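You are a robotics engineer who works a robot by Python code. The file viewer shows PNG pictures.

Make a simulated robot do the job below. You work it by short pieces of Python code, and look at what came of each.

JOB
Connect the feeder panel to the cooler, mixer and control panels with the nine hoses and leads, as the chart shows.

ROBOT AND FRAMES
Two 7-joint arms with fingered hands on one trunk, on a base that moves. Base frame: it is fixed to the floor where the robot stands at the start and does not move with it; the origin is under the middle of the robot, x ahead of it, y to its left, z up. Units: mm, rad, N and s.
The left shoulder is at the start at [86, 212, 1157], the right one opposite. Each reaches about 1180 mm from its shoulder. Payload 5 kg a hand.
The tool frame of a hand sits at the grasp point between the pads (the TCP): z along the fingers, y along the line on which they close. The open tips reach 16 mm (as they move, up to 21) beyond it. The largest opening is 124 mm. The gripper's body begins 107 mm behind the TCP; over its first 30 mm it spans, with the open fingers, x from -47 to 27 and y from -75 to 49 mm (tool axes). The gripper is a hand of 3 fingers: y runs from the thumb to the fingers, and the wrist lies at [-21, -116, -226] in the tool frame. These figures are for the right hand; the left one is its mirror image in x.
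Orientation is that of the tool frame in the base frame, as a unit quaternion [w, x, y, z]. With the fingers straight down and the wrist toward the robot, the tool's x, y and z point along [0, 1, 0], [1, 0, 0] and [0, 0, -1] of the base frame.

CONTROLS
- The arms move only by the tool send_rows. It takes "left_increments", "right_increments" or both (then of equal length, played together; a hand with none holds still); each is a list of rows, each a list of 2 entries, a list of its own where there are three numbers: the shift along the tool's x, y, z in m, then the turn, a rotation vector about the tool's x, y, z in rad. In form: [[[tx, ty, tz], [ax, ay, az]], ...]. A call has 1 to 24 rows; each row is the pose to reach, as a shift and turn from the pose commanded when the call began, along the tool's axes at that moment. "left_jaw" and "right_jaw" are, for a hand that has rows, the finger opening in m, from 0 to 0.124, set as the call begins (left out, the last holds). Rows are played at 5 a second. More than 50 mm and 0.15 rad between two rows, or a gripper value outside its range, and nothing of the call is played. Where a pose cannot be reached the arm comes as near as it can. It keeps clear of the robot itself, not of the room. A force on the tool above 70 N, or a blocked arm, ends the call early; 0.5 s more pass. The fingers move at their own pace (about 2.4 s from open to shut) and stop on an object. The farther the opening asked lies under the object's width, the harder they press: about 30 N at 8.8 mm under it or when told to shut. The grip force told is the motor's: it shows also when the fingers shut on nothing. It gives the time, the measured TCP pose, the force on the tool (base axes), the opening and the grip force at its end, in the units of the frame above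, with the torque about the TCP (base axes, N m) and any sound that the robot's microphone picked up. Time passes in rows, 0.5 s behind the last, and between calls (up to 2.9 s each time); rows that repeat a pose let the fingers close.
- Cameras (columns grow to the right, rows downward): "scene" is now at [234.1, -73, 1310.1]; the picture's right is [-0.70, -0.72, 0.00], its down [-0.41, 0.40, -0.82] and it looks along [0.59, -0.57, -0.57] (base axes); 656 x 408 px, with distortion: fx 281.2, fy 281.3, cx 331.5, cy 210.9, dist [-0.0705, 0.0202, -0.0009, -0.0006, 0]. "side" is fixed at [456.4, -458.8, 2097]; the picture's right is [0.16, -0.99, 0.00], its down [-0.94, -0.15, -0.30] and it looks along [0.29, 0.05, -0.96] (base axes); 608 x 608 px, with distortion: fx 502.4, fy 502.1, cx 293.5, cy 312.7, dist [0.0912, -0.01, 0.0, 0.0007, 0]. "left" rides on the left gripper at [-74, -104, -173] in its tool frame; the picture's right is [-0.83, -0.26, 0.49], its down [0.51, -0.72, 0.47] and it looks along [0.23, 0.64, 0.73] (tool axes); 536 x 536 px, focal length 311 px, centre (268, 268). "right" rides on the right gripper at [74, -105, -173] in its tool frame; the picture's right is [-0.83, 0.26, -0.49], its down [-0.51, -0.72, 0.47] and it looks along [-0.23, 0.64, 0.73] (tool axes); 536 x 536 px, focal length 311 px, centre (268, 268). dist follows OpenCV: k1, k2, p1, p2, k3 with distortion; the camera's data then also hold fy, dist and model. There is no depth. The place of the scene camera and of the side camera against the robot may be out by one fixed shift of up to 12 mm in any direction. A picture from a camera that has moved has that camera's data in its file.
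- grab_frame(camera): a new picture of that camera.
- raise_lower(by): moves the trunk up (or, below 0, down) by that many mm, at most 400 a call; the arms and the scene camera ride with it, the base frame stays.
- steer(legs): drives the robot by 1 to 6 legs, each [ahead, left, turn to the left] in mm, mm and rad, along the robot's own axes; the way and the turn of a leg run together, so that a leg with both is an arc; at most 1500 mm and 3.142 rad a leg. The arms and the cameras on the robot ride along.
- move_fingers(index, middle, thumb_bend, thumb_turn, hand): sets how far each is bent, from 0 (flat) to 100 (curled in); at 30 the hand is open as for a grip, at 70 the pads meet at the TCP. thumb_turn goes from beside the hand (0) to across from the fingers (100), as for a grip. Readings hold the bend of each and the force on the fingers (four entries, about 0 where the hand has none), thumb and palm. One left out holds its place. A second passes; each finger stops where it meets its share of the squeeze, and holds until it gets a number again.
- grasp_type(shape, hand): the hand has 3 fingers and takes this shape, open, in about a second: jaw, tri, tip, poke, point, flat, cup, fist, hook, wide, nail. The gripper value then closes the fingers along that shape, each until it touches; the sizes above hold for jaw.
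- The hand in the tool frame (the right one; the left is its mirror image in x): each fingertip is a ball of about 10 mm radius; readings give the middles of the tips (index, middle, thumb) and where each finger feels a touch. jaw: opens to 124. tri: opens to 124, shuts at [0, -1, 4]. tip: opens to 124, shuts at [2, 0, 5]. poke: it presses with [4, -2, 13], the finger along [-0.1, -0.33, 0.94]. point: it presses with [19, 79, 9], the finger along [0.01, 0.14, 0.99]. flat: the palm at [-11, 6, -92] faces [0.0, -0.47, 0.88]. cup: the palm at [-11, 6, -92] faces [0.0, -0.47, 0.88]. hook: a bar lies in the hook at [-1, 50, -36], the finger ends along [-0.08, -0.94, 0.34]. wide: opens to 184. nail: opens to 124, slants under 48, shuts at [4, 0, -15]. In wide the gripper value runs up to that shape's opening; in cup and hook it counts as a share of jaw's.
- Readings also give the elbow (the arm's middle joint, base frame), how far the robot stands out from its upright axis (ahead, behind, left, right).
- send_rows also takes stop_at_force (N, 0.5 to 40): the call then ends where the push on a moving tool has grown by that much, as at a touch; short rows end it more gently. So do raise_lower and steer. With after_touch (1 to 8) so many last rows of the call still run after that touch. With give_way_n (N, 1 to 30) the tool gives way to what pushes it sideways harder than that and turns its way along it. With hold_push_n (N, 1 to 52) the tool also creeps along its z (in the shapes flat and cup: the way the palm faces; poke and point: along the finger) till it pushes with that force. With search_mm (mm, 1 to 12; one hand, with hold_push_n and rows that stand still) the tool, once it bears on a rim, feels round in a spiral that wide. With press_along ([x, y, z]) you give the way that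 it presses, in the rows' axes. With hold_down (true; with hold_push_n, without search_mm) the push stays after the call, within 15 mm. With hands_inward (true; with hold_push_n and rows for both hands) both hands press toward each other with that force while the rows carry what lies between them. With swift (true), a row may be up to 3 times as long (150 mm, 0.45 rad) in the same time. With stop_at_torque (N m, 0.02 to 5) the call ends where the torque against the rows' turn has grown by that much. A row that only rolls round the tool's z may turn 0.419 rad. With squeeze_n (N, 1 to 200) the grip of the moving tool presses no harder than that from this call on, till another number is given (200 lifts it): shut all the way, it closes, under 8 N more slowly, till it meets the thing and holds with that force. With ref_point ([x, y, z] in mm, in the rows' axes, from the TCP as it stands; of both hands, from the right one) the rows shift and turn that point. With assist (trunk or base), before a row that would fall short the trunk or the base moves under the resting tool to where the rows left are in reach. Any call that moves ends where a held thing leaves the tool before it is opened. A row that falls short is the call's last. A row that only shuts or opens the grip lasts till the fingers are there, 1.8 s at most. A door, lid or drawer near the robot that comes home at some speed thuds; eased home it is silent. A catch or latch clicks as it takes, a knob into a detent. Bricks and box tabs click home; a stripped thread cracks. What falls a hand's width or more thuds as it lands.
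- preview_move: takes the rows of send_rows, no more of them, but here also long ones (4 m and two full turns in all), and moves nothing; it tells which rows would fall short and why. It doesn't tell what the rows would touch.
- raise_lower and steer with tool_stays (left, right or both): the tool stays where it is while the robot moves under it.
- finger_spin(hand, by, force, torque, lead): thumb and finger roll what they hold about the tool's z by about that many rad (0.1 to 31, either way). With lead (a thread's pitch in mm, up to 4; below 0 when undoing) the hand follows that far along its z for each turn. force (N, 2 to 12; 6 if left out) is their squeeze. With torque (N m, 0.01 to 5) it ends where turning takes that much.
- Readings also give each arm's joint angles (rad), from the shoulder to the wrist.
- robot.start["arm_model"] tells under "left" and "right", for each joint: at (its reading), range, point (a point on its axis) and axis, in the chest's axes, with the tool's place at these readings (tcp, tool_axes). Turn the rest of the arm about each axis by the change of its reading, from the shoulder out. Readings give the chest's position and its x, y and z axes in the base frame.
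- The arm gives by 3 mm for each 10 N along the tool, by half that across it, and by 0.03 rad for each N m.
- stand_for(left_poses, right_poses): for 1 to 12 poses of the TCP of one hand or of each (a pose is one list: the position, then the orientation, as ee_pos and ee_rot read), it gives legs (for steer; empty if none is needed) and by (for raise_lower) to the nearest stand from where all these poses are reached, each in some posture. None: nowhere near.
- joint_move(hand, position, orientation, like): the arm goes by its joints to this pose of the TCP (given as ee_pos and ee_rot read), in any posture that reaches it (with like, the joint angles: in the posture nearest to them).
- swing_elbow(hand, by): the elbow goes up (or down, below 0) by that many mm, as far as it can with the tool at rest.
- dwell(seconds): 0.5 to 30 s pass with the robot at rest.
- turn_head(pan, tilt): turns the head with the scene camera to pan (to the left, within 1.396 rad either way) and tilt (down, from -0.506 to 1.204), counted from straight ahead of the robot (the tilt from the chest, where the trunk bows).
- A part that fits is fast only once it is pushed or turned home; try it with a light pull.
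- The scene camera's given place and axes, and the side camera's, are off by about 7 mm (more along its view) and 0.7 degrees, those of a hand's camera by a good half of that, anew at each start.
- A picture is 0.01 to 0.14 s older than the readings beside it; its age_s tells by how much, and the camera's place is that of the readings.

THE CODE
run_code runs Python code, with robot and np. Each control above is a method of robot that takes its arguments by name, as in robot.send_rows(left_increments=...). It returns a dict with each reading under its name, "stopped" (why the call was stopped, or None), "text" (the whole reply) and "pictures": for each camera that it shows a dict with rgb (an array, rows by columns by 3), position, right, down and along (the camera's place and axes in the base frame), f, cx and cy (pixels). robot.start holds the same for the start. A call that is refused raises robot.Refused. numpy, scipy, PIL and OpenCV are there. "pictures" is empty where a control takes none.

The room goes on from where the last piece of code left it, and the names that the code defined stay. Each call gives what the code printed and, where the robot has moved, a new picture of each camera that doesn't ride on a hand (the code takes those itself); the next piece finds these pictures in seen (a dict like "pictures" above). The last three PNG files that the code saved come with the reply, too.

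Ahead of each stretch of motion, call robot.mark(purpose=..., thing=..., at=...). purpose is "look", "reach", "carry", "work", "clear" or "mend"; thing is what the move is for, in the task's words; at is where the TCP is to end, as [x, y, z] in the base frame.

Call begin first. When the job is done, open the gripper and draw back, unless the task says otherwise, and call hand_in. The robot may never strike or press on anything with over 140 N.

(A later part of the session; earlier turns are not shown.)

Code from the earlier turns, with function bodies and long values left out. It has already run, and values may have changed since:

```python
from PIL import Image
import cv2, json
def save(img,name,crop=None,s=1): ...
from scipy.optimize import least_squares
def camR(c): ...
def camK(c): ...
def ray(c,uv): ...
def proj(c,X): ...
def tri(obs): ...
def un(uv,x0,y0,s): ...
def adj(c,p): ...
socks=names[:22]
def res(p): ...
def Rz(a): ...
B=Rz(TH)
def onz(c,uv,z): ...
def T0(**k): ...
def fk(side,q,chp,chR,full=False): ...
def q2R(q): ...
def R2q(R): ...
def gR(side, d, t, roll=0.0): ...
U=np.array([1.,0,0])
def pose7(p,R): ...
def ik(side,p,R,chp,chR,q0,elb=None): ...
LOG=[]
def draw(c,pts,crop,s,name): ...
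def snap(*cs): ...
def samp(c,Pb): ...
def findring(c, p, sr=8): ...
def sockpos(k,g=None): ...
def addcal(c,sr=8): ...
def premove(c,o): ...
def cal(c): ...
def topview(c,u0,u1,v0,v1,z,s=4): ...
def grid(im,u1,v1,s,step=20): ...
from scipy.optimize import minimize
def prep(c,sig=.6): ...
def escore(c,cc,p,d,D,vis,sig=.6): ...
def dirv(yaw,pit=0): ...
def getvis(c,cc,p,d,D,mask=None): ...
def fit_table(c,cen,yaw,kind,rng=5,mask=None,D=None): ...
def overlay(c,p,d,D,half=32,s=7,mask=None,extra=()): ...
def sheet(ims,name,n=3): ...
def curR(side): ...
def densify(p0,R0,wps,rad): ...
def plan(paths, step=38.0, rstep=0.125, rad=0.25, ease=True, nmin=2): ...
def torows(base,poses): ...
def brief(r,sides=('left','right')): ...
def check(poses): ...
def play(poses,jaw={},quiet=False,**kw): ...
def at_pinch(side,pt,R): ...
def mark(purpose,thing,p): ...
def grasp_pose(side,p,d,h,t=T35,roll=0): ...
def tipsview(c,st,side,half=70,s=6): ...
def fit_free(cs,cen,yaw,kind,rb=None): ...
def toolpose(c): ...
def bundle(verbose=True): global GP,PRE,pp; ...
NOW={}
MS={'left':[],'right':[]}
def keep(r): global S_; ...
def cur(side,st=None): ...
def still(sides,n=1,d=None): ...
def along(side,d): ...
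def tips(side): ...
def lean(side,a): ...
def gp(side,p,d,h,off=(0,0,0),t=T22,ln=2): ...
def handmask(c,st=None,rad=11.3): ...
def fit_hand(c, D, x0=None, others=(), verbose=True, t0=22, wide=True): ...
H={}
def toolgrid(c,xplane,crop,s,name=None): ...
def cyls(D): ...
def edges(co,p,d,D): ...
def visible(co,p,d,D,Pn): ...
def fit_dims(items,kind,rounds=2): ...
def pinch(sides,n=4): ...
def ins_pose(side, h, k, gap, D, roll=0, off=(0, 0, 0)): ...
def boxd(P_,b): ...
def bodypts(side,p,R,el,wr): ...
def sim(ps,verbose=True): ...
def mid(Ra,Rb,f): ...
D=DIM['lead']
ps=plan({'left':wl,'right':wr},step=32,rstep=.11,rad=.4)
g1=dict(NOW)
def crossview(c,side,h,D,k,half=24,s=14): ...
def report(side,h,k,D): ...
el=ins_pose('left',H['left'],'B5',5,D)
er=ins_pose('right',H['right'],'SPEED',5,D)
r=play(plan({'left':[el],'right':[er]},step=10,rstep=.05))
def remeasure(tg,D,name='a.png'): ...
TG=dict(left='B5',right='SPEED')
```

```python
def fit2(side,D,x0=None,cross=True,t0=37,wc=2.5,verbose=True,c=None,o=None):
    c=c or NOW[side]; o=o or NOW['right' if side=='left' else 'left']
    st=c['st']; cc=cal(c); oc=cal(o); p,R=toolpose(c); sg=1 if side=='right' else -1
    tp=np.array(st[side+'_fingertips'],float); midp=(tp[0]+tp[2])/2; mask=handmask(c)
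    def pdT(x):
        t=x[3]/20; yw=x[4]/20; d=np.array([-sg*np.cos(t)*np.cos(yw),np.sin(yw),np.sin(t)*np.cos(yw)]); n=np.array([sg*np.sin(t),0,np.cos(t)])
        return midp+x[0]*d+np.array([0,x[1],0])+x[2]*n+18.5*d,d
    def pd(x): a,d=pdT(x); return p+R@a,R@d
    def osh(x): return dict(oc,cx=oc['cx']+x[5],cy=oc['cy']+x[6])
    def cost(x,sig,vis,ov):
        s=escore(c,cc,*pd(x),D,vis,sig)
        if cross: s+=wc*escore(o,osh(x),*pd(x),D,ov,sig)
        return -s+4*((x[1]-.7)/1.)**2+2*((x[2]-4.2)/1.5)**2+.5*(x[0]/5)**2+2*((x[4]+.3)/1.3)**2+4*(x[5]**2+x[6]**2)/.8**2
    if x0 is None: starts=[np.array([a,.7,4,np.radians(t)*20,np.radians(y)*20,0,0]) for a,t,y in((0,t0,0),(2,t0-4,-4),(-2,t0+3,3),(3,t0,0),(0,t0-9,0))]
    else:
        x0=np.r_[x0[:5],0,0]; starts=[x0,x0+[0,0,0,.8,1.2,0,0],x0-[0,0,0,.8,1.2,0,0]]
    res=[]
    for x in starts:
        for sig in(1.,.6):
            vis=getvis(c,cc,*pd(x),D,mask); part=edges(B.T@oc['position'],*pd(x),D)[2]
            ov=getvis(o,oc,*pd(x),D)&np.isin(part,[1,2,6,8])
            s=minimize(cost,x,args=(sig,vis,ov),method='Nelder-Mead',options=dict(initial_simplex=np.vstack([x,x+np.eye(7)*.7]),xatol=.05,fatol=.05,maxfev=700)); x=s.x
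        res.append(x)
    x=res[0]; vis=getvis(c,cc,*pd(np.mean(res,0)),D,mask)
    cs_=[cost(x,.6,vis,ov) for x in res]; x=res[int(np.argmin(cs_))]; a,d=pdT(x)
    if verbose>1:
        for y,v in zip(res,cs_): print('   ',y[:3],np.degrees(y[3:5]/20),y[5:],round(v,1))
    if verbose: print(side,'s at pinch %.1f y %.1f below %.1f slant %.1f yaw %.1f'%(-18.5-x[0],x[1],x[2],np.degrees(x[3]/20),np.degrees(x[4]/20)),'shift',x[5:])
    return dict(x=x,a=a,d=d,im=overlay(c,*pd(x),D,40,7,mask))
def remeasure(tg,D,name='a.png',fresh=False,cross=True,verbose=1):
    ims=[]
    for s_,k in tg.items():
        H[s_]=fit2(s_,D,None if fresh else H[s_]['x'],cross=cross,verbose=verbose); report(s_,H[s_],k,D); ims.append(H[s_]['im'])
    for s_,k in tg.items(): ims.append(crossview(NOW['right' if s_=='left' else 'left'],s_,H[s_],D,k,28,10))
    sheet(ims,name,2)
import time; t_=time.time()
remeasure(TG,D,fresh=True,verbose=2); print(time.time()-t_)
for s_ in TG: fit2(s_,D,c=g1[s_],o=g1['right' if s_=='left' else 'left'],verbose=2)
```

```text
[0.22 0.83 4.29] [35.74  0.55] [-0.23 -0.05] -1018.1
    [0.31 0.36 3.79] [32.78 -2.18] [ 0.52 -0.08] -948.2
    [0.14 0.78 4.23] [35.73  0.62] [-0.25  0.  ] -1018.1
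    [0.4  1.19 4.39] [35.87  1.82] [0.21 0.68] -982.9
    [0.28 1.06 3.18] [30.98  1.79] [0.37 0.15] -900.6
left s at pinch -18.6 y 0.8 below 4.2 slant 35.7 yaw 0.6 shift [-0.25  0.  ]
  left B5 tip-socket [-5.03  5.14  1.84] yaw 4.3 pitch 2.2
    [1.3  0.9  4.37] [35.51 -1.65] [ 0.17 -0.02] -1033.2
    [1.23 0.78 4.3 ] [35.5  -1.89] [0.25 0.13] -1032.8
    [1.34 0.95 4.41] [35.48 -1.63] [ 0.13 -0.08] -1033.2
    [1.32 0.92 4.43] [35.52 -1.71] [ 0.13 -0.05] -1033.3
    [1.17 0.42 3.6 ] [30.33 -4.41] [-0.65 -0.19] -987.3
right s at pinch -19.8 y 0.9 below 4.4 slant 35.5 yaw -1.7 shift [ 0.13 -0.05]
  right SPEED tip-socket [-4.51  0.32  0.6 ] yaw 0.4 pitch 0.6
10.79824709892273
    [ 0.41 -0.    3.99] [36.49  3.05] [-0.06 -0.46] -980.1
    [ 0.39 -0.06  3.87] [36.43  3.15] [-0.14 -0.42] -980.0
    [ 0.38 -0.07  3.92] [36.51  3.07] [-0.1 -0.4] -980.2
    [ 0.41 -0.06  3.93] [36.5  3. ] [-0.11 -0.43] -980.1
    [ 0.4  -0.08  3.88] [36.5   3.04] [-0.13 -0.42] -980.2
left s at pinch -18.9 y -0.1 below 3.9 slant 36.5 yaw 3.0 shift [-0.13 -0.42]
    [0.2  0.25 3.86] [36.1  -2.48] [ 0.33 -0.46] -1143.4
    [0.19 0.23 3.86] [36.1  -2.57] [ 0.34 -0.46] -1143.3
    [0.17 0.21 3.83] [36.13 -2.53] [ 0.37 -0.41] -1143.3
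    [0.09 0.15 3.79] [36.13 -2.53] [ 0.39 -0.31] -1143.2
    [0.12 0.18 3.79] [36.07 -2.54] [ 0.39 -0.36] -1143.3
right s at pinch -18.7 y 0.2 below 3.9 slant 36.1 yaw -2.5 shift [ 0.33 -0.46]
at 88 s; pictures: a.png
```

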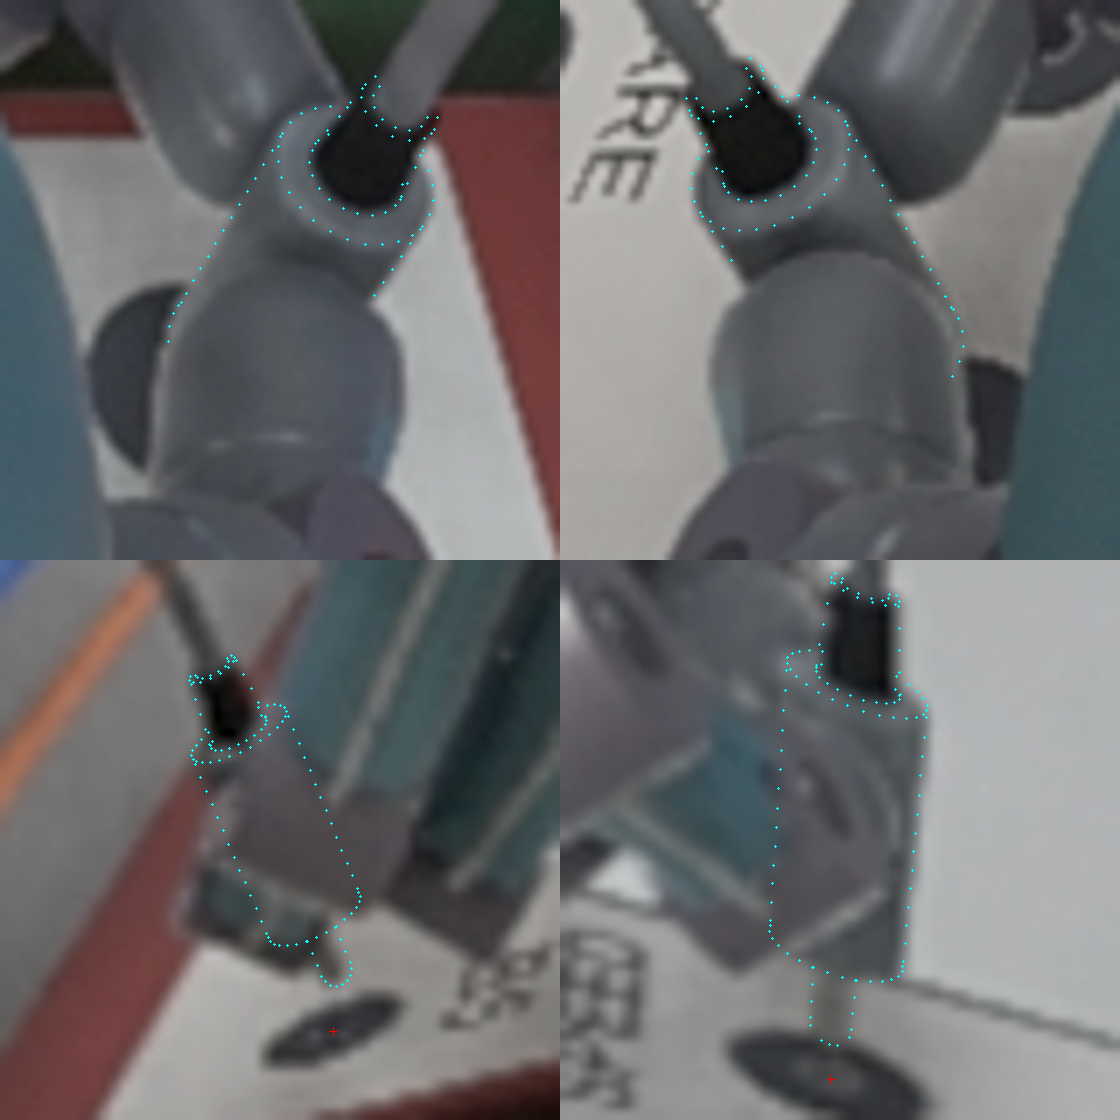

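```python
def push_in(side,k,D,depth=None,f=6,step=3.,off=(0,0,0),roll=0):
    depth=D['Lp']+2.5 if depth is None else depth
    p,R=cur(side); h=H[side]; tip=p+R@(h['a']+D['Lp']*h['d']); gap=sockpos(k)[0]-tip[0]
    w=[ins_pose(side,h,k,min(gap-.5,2.5),D,roll,off),ins_pose(side,h,k,-depth,D,roll,off)]
    mark('work',THING,w[-1][0])
    ps=plan({side:w},step=step,rstep=.04,rad=0,ease=False)
    r=play(ps,stop_at_force=f); report(side,h,k,D); tips(side); return r
THING='grey lead'
r=push_in('right','SPEED',D)
remeasure({'right':'SPEED'},D)
```

```text
t 89.4 stopped stopped in row 7 (right hand): the force on the tool changed by as much as was asked; the commanded pose now lies on the row's line, as far along as the tool got {}
  >> right joints allow a turn about the tool's z of: [1.047, -1.92]
  >> stopped in row 7 (right hand): the force on the tool changed by as much as was asked; the commanded pose now lies on the row's line, as far along as the tool got
  right pinch [ 969.09 -747.96 1006.1 ] F [-0.52 -3.7   1.8 ] gap 6.3 grip 27.3 ff [21.3, 0.1, 0.0, 0.0, 25.6, 0.1] elb [ 434. -895. 1244.] q [ 1.28  1.09 -1.15  1.26  2.1  -0.93 -1.96]
  right SPEED tip-socket [ 6.6  -1.88 -2.75] yaw -0.4 pitch 0.0
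 tips right [array([ 964.71, -736.39,  999.41]), array([ 968.71, -763.56, 1007.75])] touch [array([ 967.52, -742.94,  997.79]), None, array([ 974.1 , -757.57, 1001.35])]
right s at pinch -21.2 y 1.2 below 5.9 slant 39.9 yaw -5.5 shift [0.51 0.16]
  right SPEED tip-socket [ 6.   -3.15 -7.44] yaw -4.3 pitch -4.3
at 90 s; pictures: scene, side, a.png
```

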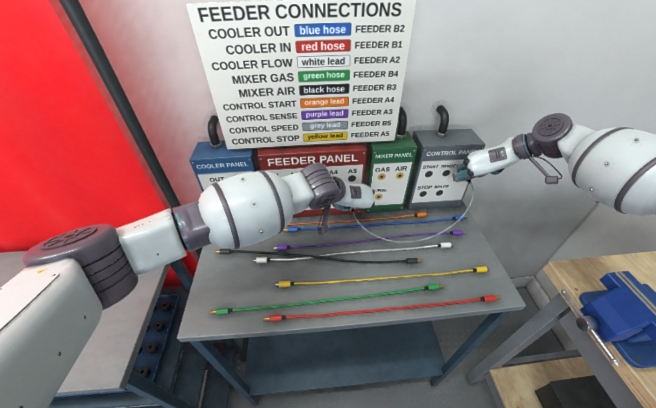

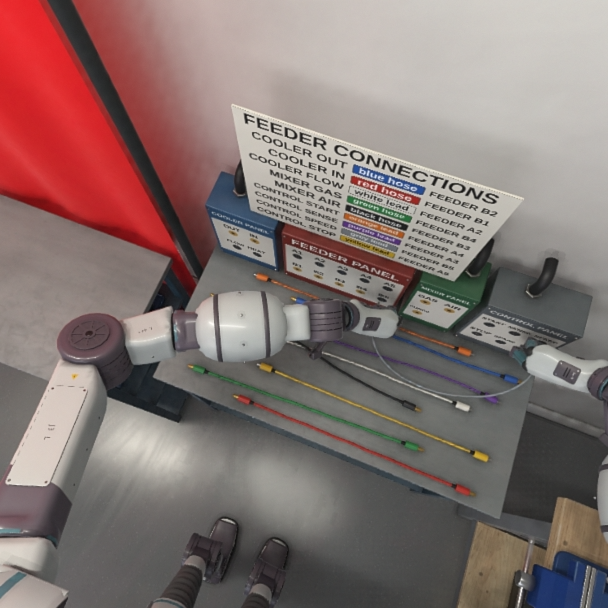

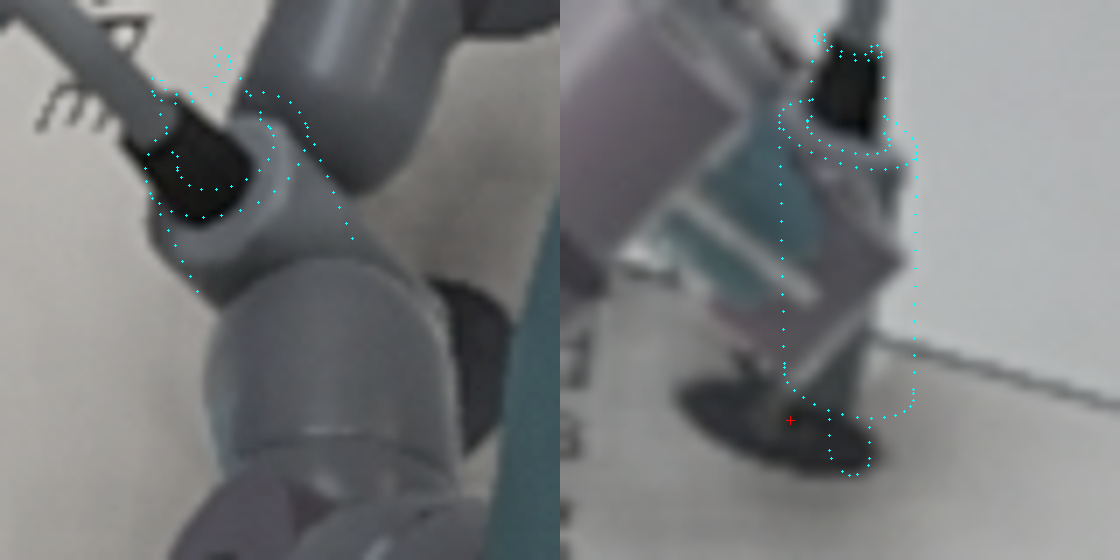

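```python
print(S_['text'])
def zoom(c,pt,half=28,s=14,extra=(),gam=.7):
    cc=cal(c); ctr=np.round(proj(cc,B@np.array(pt))[0]).astype(int); x0,y0=ctr-half
    im=np.array(Image.fromarray(c['rgb']).crop((x0,y0,x0+2*half,y0+2*half)).resize((2*half*s,2*half*s),Image.BICUBIC)); im=(255*(im/255.)**gam).astype(np.uint8)
    for e in extra:
        q=proj(cc,B@np.array(e))[0]; cv2.drawMarker(im,(int((q[0]-x0+.5)*s),int((q[1]-y0+.5)*s)),(255,0,0),cv2.MARKER_CROSS,9)
    return im
sk=sockpos('SPEED'); ex=[sk-U*a for a in(0,10,20,30,40)]
h=fit2('right',D,x0=[-5,0,6,np.radians(20)*20,0],verbose=2); report('right',h,'SPEED',D)
sheet([zoom(NOW['left'],sk-15*U,28,12,ex),zoom(NOW['right'],sk-20*U,42,8,ex),h['im'],crossview(NOW['left'],'right',h,D,'SPEED',28,10)],'a.png',2)
```

```text
t: 89.4
left_ee_pos: [862.2, -595.0, 914.6]
left_ee_rot: [0.021, 0.944, -0.06, 0.325]
left_wrist_force: [0.9, -0.6, 0.3]
left_wrist_torque: [-0.01, 0.03, 0.02]
left_finger_gap: 6.9
left_grasp_force: 13.6
left_shape: nail
left_bend: [74.0, 100.0, 50.0, 100.0]
left_finger forces: [12.4, 0.0, 0.0, 0.0, 12.0, 0.1]
left_fingertips: [[-6.3, 12.5, -14.0], [13.7, -2.2, -73.4], [-2.7, -17.7, -16.1]]
left_touch: [[-4.2, 6.3, -11.2], -, [-1.5, -9.0, -10.7]]
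left_joint angles: [1.339, 0.372, -1.459, 1.482, 0.775, -0.646, -0.412]
left_elbow: [609.2, -49.8, 1159.7]
right_ee_pos: [796.9, -940.8, 995.7]
right_ee_rot: [0.304, 0.091, 0.948, -0.032]
right_wrist_force: [-1.3, -3.5, 1.8]
right_wrist_torque: [0.06, 0.01, -0.09]
right_finger_gap: 6.3
right_grasp_force: 27.3
right_shape: nail
right_bend: [74.0, 100.0, 50.0, 100.0]
right_finger forces: [21.3, 0.1, 0.0, 0.0, 25.6, 0.1]
right_fingertips: [[11.0, 11.7, -13.0], [-12.0, -2.8, -71.5], [3.5, -15.6, -17.7]]
right_touch: [[9.8, 5.1, -10.1], -, [2.7, -9.7, -9.3]]
right_joint angles: [1.278, 1.091, -1.15, 1.26, 2.101, -0.927, -1.955]
right_elbow: [231.8, -967.3, 1244.3]
right joints allow a turn about the tool's z of: [1.047, -1.92]
trunk travel left (down, up): [-539.0, 25.0]
robot x, y, heading: [104.4, -307.4, -0.205]
stands out: [811.0, 260.0, 434.0, 734.0]
chest position: [114.3, -308.0, 1361.7]
chest axes: [[0.9567, -0.1964, -0.2149], [0.2011, 0.9796, 0.0003], [0.2105, -0.0435, 0.9766]]
head pan, tilt: [-0.098, 0.78]
stopped in row 7 (right hand): the force on the tool changed by as much as was asked; the commanded pose now lies on the row's line, as far along as the tool got
    [-3.94  0.02  5.23] [22.25 -2.43] [ 0.9  -0.77] -627.3
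    [-4.21 -0.1   5.17] [23.08 -1.85] [ 1.62 -1.07] -615.0
    [-5.58  0.25  5.41] [23.49 -3.9 ] [ 1.1  -0.48] -628.6
right s at pinch -12.9 y 0.3 below 5.4 slant 23.5 yaw -3.9 shift [ 1.1  -0.48]
  right SPEED tip-socket [-1.02 -2.68  0.68] yaw -2.6 pitch 12.0
at 90 s; pictures: a.png
```

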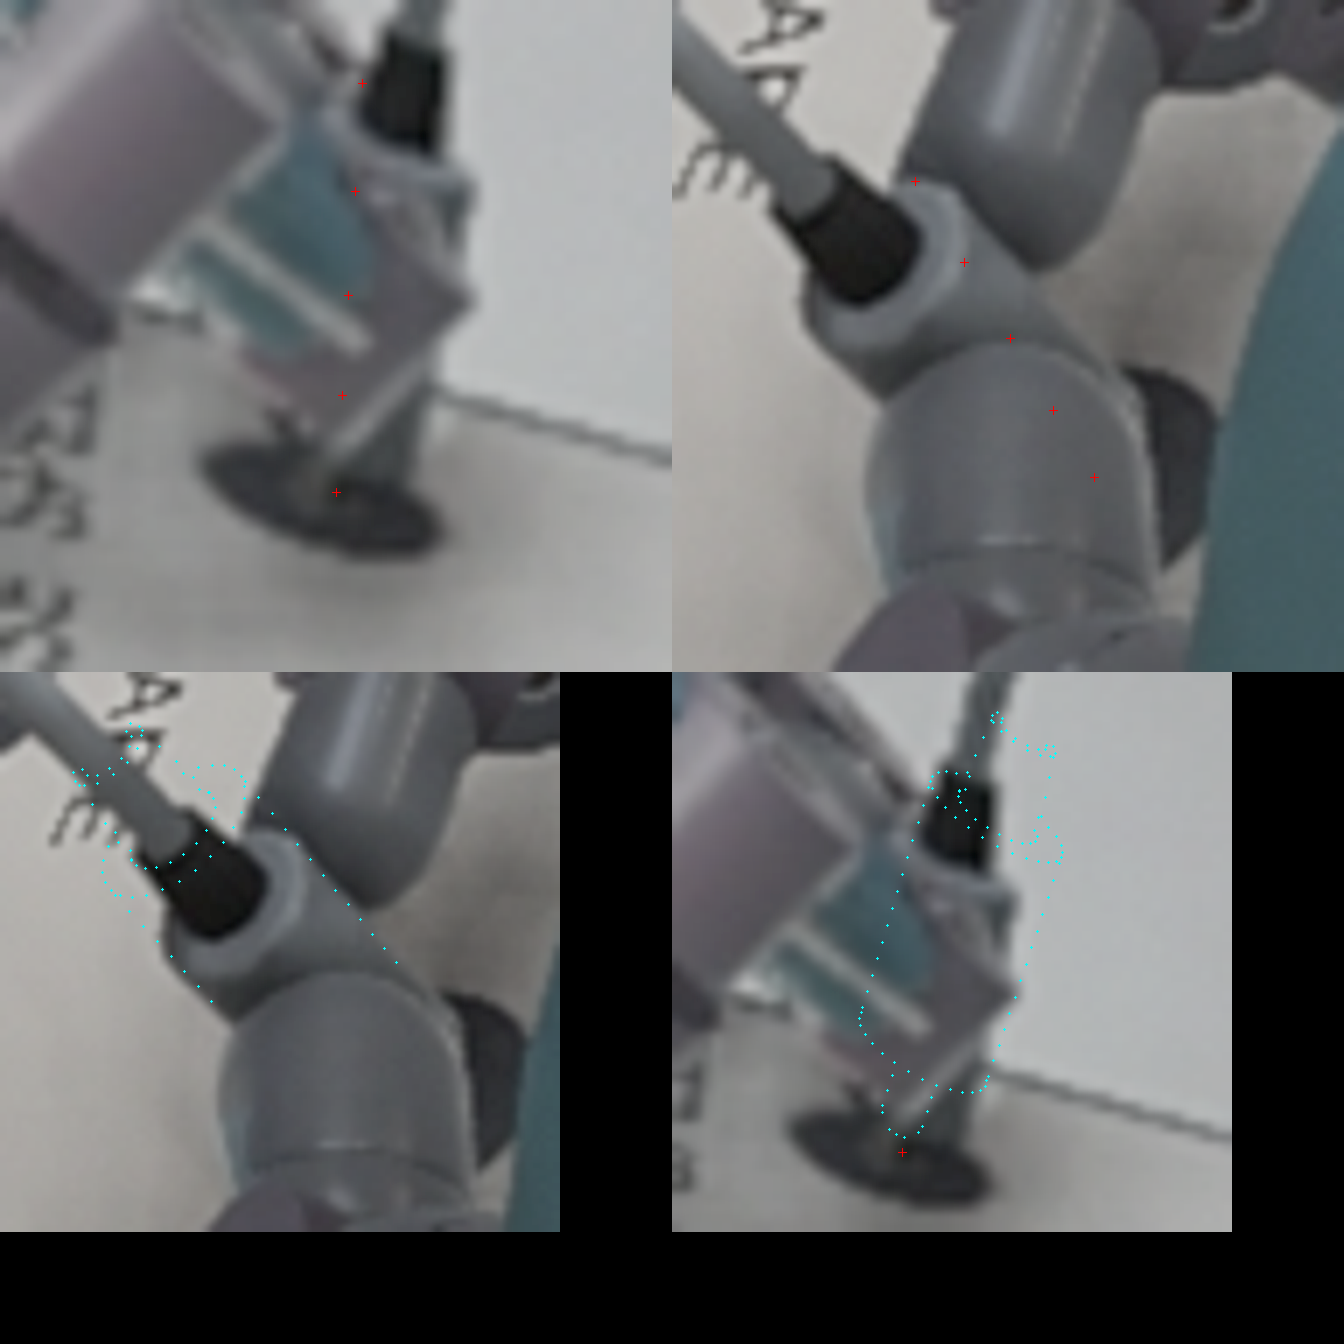

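```python
h=fit2('right',D,x0=[2,.5,5,np.radians(27)*20,0],verbose=2); report('right',h,'SPEED',D); H['right']=h
sheet([h['im'],crossview(NOW['left'],'right',h,D,'SPEED',28,10)],'a.png',2)
```

```text
[ 2.09 -0.71  4.13] [26.15  3.24] [-1.26 -0.07] -1046.9
    [ 2.63 -0.29  4.8 ] [30.76  5.21] [-0.68 -0.13] -1011.0
    [ 2.1  -0.67  4.2 ] [26.19  3.23] [-1.3  -0.11] -1047.1
right s at pinch -20.6 y -0.7 below 4.2 slant 26.2 yaw 3.2 shift [-1.3  -0.11]
  right SPEED tip-socket [6.27 0.04 1.93] yaw 4.6 pitch 9.3
at 90 s; pictures: a.png
```

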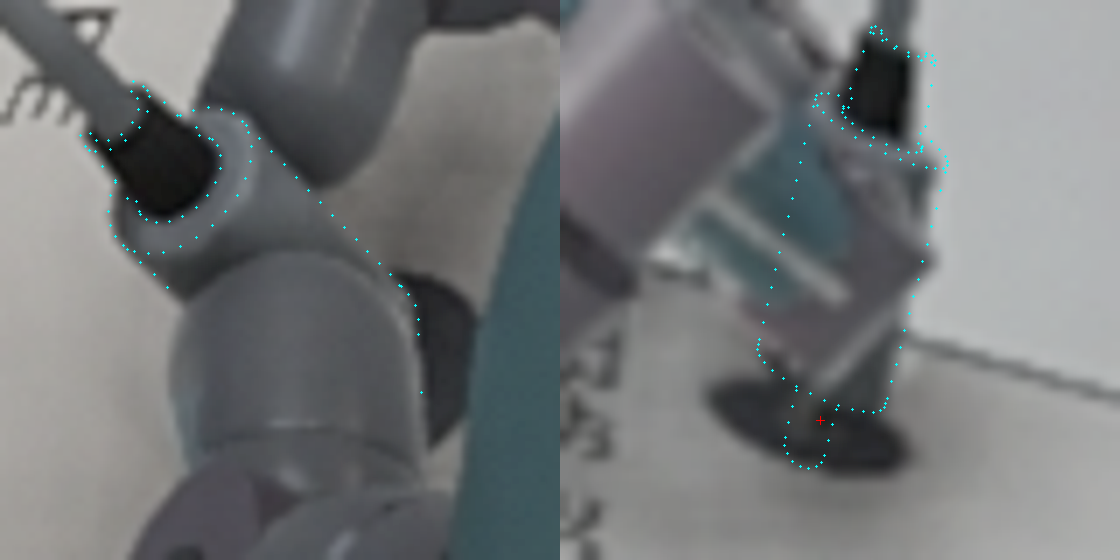

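```python
def rel(side,ds,**kw):
    p,R=cur(side); return play({side:[(p+np.array(d,float),R) for d in ds]},**kw)
mark('work',THING,cur('right')[0]+6*U)
r=rel('right',[(.5,0,2),(2,0,3),(4,0,3.3),(6,0,3.3),(7.5,0,3.3),(9,0,3.3)],stop_at_force=14); tips('right'); print(r['right_fingertips'],r['right_wrist_torque'])
remeasure({'right':'SPEED'},D)
```

```text
t 91.3 stopped None {'heard': 'snap'}
  >> right joints allow a turn about the tool's z of: [1.047, -1.92]
  >> heard: snap
  right pinch [ 976.13 -746.77 1011.27] F [-8.29 -2.34 -1.2 ] gap 5.8 grip 30.0 ff [24.5, 0.1, 0.1, 0.0, 29.2, 0.1] elb [ 440. -891. 1247.] q [ 1.29  1.07 -1.15  1.24  2.09 -0.95 -1.95]
 tips right [array([ 974.72, -734.92, 1008.09]), array([ 974.15, -764.24, 1008.91])] touch [array([ 980.45, -742.3 , 1003.6 ]), None, array([ 982.31, -756.66, 1003.14])]
[[6.5, 11.9, -14.1], [-12.0, -2.8, -71.5], [7.2, -17.4, -15.4]] [0.01, 0.01, -0.02]
right s at pinch -17.8 y 0.4 below 5.7 slant 30.7 yaw -2.6 shift [-0.11  0.04]
  right SPEED tip-socket [11.34 -1.65  2.49] yaw -1.1 pitch 4.6
at 91 s; pictures: scene, side, a.png
```

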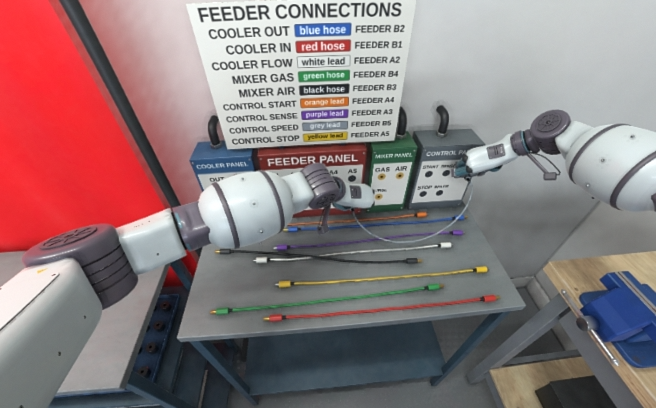

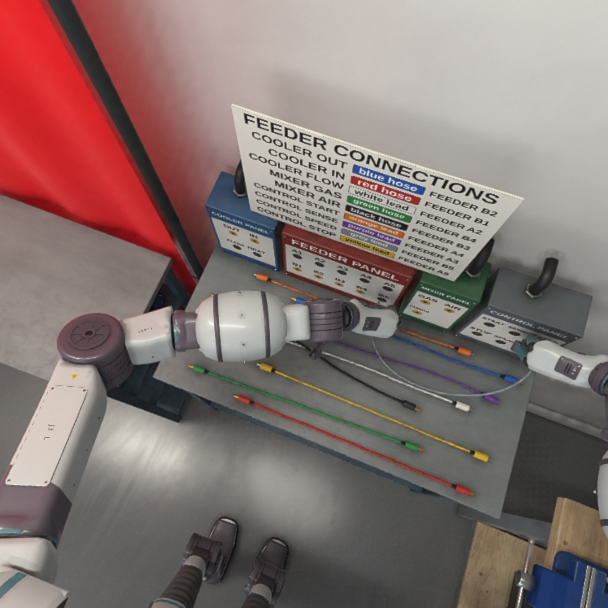

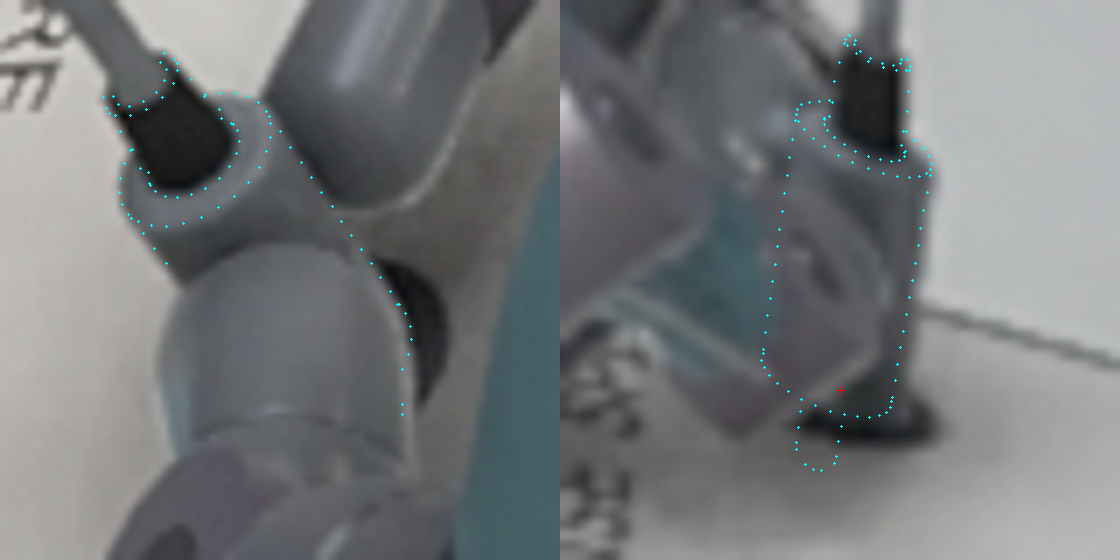

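```python
remeasure({'left':'B5'},D)
el=ins_pose('left',H['left'],'B5',3,D); mark('work',THING,el[0]+15*U)
r=play(plan({'left':[el]},step=4,rstep=.04))
remeasure({'left':'B5'},D,verbose=2)
```

```text
left s at pinch -18.9 y 1.2 below 4.6 slant 36.0 yaw 1.4 shift [-0.01 -0.04]
  left B5 tip-socket [-5.09  4.87 -0.91] yaw 3.6 pitch 1.9
t 92.5 stopped None {}
  >> left joints allow a turn about the tool's z of: [3.142, -3.84]
  left pinch [ 957.87 -401.27  927.23] F [-0.31  0.03 -0.3 ] gap 6.9 grip 13.7 ff [12.0, 0.1, 0.0, 0.0, 11.7, 0.1] elb [ 617.   78. 1178.] q [ 1.38  0.36 -1.5   1.45  0.94 -0.62 -0.54]
    [0.99 0.65 4.08] [36.39 -1.08] [0.67 0.44] -950.6
    [1.27 2.05 5.14] [40.19  4.98] [0.72 0.98] -893.5
    [1.   0.65 4.07] [36.39 -1.08] [0.66 0.43] -950.6
left s at pinch -19.5 y 0.7 below 4.1 slant 36.4 yaw -1.1 shift [0.67 0.44]
  left B5 tip-socket [-5.25  0.9  -0.92] yaw 2.5 pitch -0.4
at 92 s; pictures: scene, side, a.png
```

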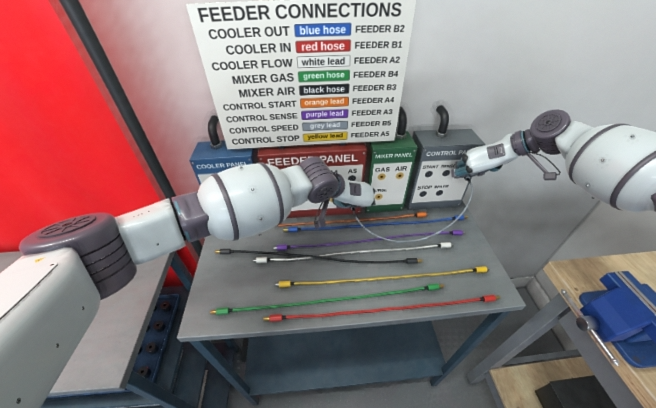

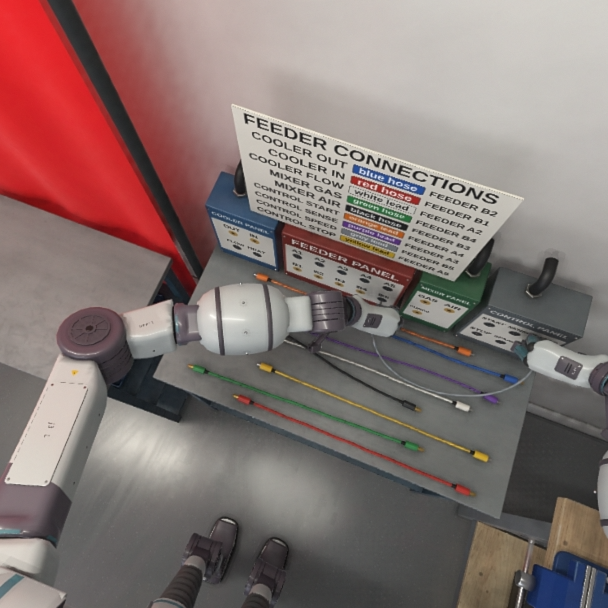

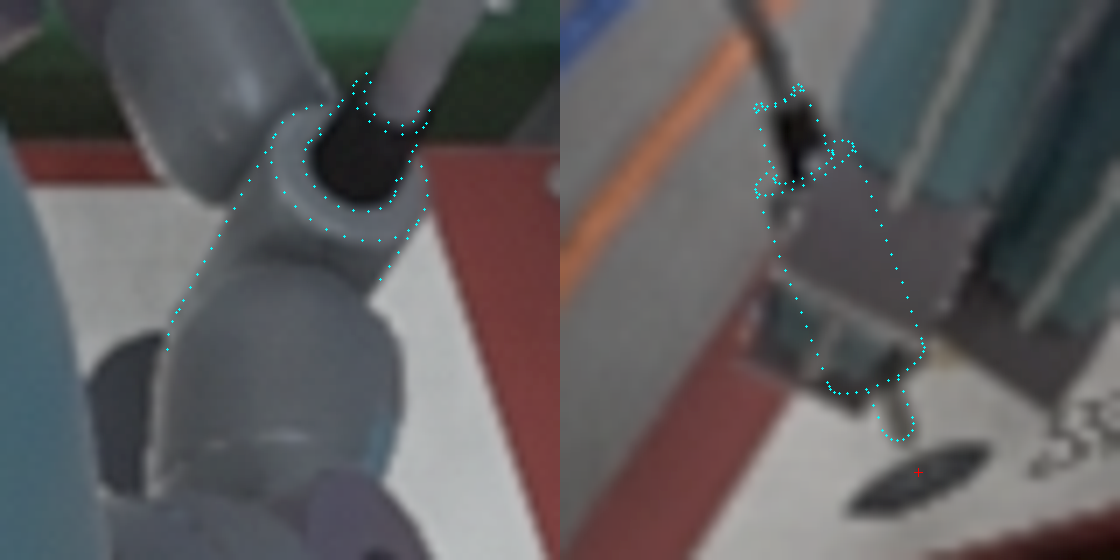

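```python
def refine(c):
    # correct a hand picture's pose on the socket rings that it shows
    cc=cal(c); o={}
    for k in socks:
        f=findring(cc,sockpos(k),4)
        if f and f[3]>.55 and abs(f[1]-11.9)<.6 and f[2]<.5: o[k]=(f[0],.15 if f[3]>.8 else .35)
    if len(o)<2: return None
    Xs=np.array([sockpos(k) for k in o])@B.T; uv=np.array([v[0] for v in o.values()]); sg_=np.array([v[1] for v in o.values()])[:,None]
    s=least_squares(lambda e:np.r_[((proj(cal(adj(c,e)),Xs)-uv)/sg_).ravel(),e[:3]/1.,e[3:]/.002],np.zeros(6),x_scale=[1,1,1,.002,.002,.002],loss='soft_l1',f_scale=2)
    c['raw']={k:c[k] for k in('position','right','down','along')}; a=adj(c,s.x)
    for k in('position','right','down','along'): c[k]=a[k]
    c['ref']=(len(o),s.x); return c['ref']
def keep(r):
    global S_
    S_=r; LOG.append({k:v for k,v in r.items() if k!='pictures'})
    for s_ in('left','right'):
        c=dict(robot.grab_frame(camera=s_)['pictures'][s_]); c['name']=s_; c['st']=LOG[-1]; NOW[s_]=c
        MS[s_].append(q2R(r[s_+'_ee_rot']).T@(c['position']-np.array(r[s_+'_ee_pos']))); refine(c)
    return r
for s_ in('left','right'): print(refine(NOW[s_]),np.mean(MS[s_],0),np.std(MS[s_],0))
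remeasure({'left':'B5'},D)
def enter(side,k,D,depth=4.5,f=3.5,roll=0):
    p,R=cur(side); h=H[side]; tip=p+R@(h['a']+D['Lp']*h['d']); gap=sockpos(k)[0]-tip[0]
    w=[ins_pose(side,h,k,min(gap-.5,2),D,roll),ins_pose(side,h,k,-depth,D,roll)]
    mark('work',THING,w[-1][0]+U*(D['Lp']-depth))
    r=play(plan({side:w},step=2.5,rstep=.04,rad=0,ease=False),stop_at_force=f); report(side,h,k,D); return r
def home(side,k,D,over=3.5,f=15,up=.8):
    p,R=cur(side); h=H[side]; tip=p+R@(h['a']+D['Lp']*h['d']); e=sockpos(k)-tip; L=e[0]+D['Lp']+over
    n=int(np.ceil(L/2.2)); lat=np.clip(e[1:],-1.5,1.5)*.7+[0,up]
    r=rel(side,[(L*(i+1)/n,*(lat*min(1,(i+1)/2))) for i in range(n)],stop_at_force=f); report(side,h,k,D); return r
r=enter('left','B5',D)
if not r['stopped']: r=home('left','B5',D)
remeasure({'left':'B5'},D)
```

```text
(6, array([-0.89,  0.12, -0.05, -0.  , -0.  , -0.  ])) [ -74.02 -105.16 -173.21] [0.91 0.71 0.98]
(10, array([-0.21, -1.12,  0.22,  0.  ,  0.  , -0.  ])) [  74.83 -104.38 -173.2 ] [1.02 0.84 0.79]
left s at pinch -18.9 y 0.4 below 3.8 slant 36.7 yaw -0.8 shift [-0.1  -0.16]
  left B5 tip-socket [-5.2   1.2   0.18] yaw 2.3 pitch -0.7
t 93.8 stopped None {}
  >> left joints allow a turn about the tool's z of: [3.142, -4.014]
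  left pinch [ 966.58 -400.76  927.75] F [-1.45  1.93 -0.5 ] gap 7.6 grip 22.6 ff [13.0, 0.0, 0.0, 0.0, 13.9, 0.1] elb [ 619.   78. 1183.] q [ 1.4   0.36 -1.51  1.41  1.04 -0.57 -0.65]
  left B5 tip-socket [ 2.99  0.25 -0.04] yaw -0.2 pitch -0.2
t 96.2 stopped None {'heard': 'snap'}
  >> left joints allow a turn about the tool's z of: [2.967, -4.014]
  >> heard: snap
  left pinch [ 975.9  -400.84  928.75] F [-12.49   1.86  -0.7 ] gap 5.3 grip 30.0 ff [28.0, 0.0, 0.1, 0.0, 29.7, 0.0] elb [ 624.   71. 1186.] q [ 1.41  0.35 -1.51  1.38  1.08 -0.56 -0.69]
  left B5 tip-socket [12.29  0.12  0.84] yaw -0.3 pitch -0.4
left s at pinch -18.5 y 0.5 below 4.6 slant 35.3 yaw -0.1 shift [0.2  0.22]
  left B5 tip-socket [11.85 -0.42  0.57] yaw -1.0 pitch 1.0
at 96 s; pictures: scene, side, a.png
```

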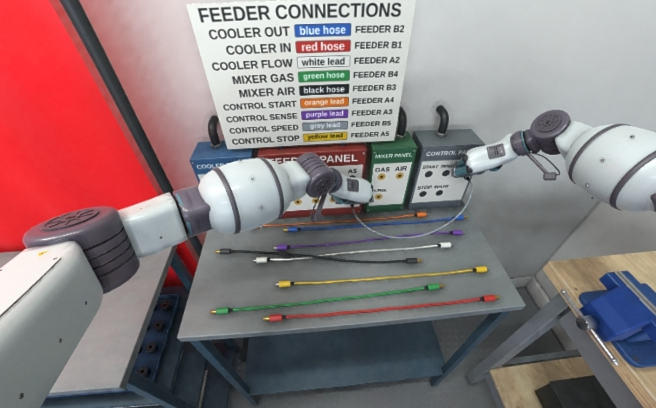

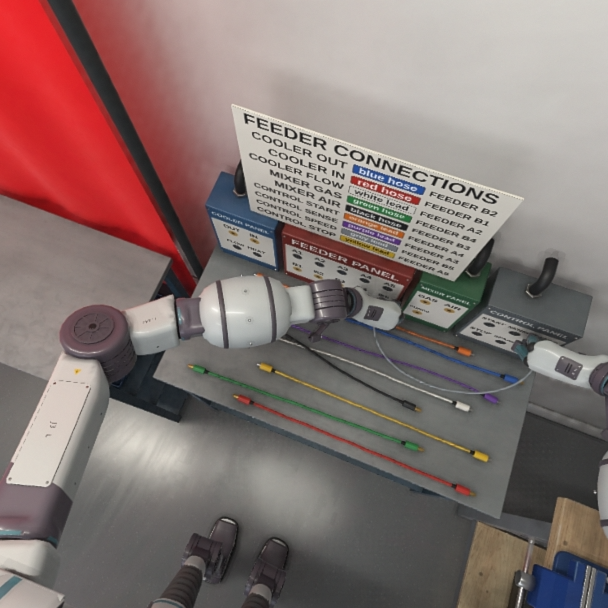

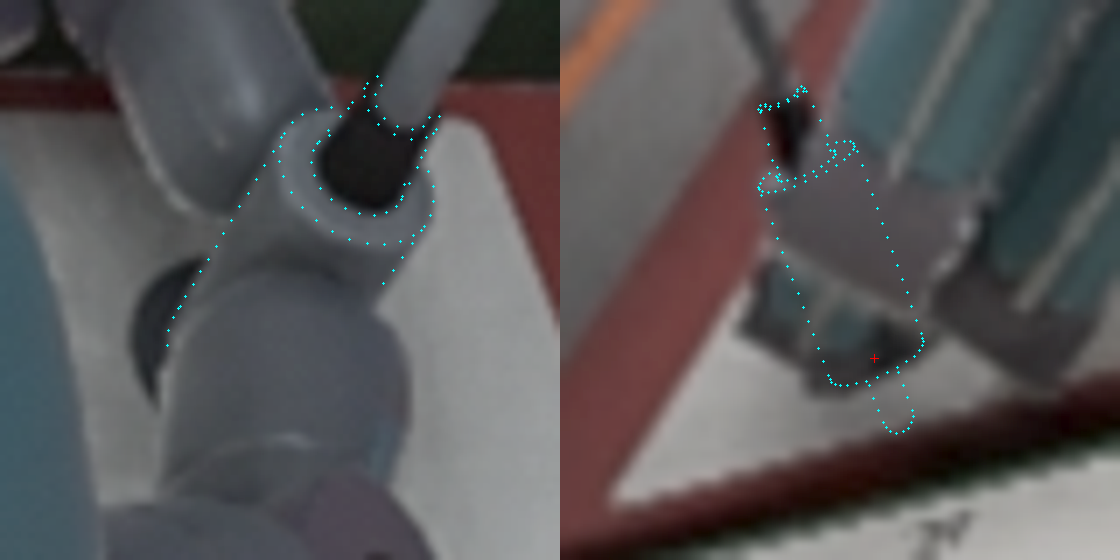

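```python
def tug(sides,target=2.5,k=3.3):
    ps={}
    for s_ in sides:
        p,R=cur(s_); F=(B.T@np.array(S_[s_+'_wrist_force']))[0]; L=(target-F)/k
        ps[s_]=[(p-U*L*a,R) for a in(.4,.75,1,1)]
    mark('work',THING,ps[sides[0]][-1][0]); return play(ps)
r=tug(('left','right'))
remeasure(TG,D)
```

```text
t 97.3 stopped None {}
  >> left joints allow a turn about the tool's z of: [2.967, -4.014]
  >> right joints allow a turn about the tool's z of: [1.047, -1.92]
  left pinch [ 975.72 -400.81  928.51] F [-2.02 -0.14  2.7 ] gap 5.2 grip 29.7 ff [27.3, 0.0, 0.0, 0.1, 27.9, 0.1] elb [ 622.   75. 1185.] q [ 1.4   0.35 -1.51  1.38  1.07 -0.57 -0.68]
  right pinch [ 975.24 -746.33 1010.78] F [-0.16 -3.   -0.2 ] gap 4.6 grip 29.6 ff [24.0, 0.0, 0.1, 0.0, 26.7, 0.1] elb [ 436. -889. 1248.] q [ 1.28  1.08 -1.14  1.24  2.09 -0.94 -1.95]
left s at pinch -18.6 y 0.8 below 4.8 slant 36.8 yaw 1.9 shift [0.02 0.23]
  left B5 tip-socket [11.64 -1.76 -0.55] yaw -3.0 pitch -0.3
right s at pinch -18.2 y -0.2 below 7.3 slant 34.7 yaw -0.0 shift [-0.17  0.38]
  right SPEED tip-socket [11.86  1.22  0.14] yaw 1.5 pitch 0.9
at 97 s; pictures: scene, side, a.png
```

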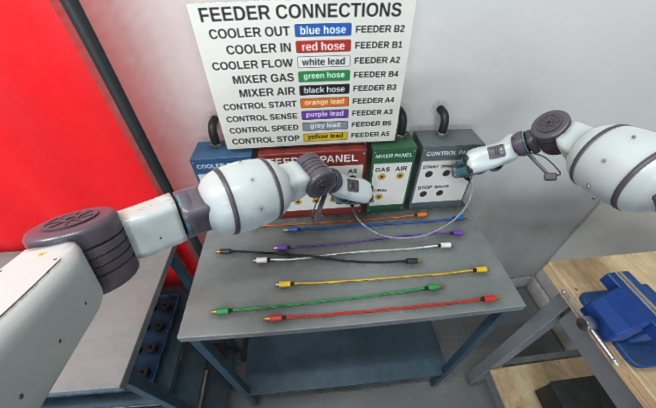

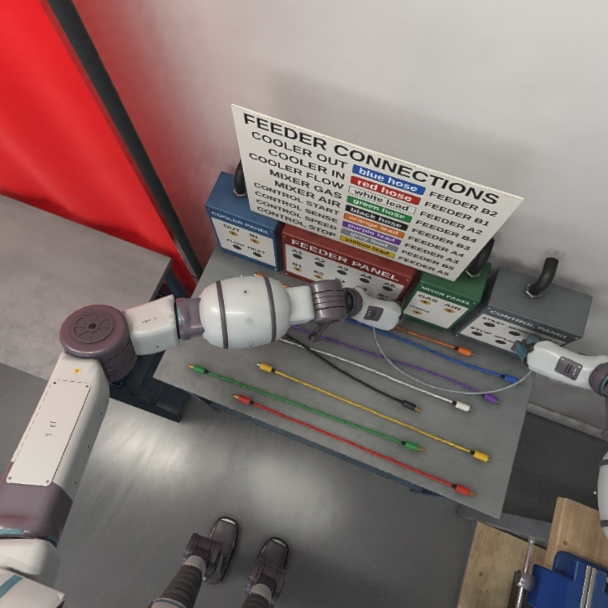

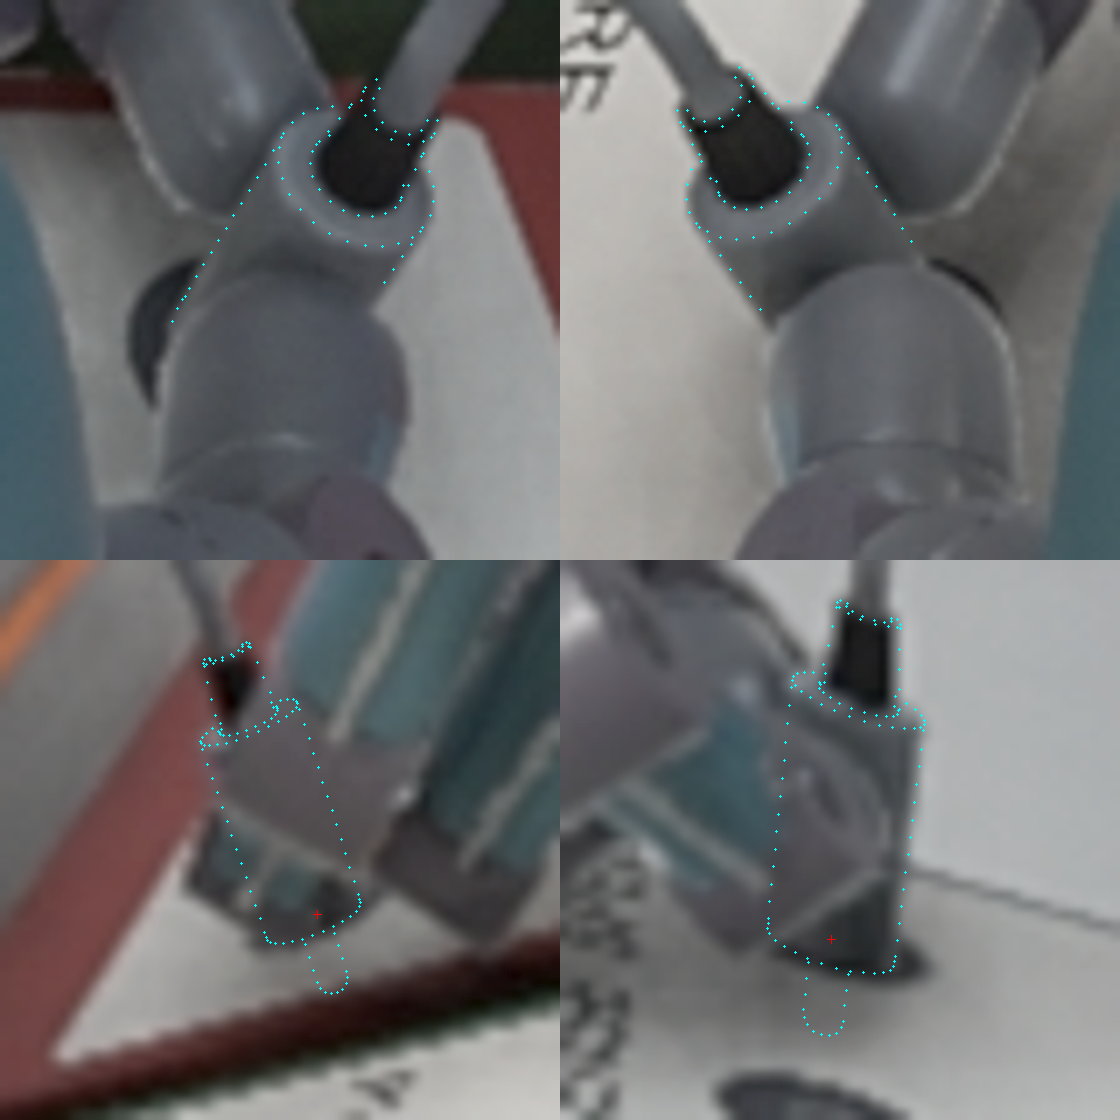

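```python
r=tug(('left','right'),3,2.3)
for s_ in TG: H[s_]=fit2(s_,D,H[s_]['x']); report(s_,H[s_],TG[s_],D)
```

```text
t 98.2 stopped None {}
  >> left joints allow a turn about the tool's z of: [2.967, -4.014]
  >> right joints allow a turn about the tool's z of: [1.047, -1.92]
  left pinch [ 975.37 -400.73  928.15] F [1.46 2.68 2.8 ] gap 5.3 grip 30.1 ff [25.9, 0.0, 0.1, 0.0, 27.7, 0.0] elb [ 622.   75. 1185.] q [ 1.4   0.35 -1.51  1.39  1.06 -0.57 -0.67]
  right pinch [ 975.28 -746.21 1010.77] F [-0.21 -3.22 -1.1 ] gap 4.5 grip 29.3 ff [23.6, 0.0, 0.1, 0.0, 26.9, 0.0] elb [ 437. -891. 1243.] q [ 1.28  1.08 -1.14  1.24  2.09 -0.94 -1.95]
left s at pinch -18.7 y 0.6 below 4.7 slant 34.4 yaw 2.3 shift [0.11 0.09]
  left B5 tip-socket [11.54 -1.56  0.42] yaw -3.2 pitch 2.0
right s at pinch -18.3 y -0.0 below 7.8 slant 36.0 yaw 0.5 shift [-0.02  0.1 ]
  right SPEED tip-socket [11.88  1.81 -1.07] yaw 2.1 pitch -0.4
at 98 s; pictures: scene, side
```

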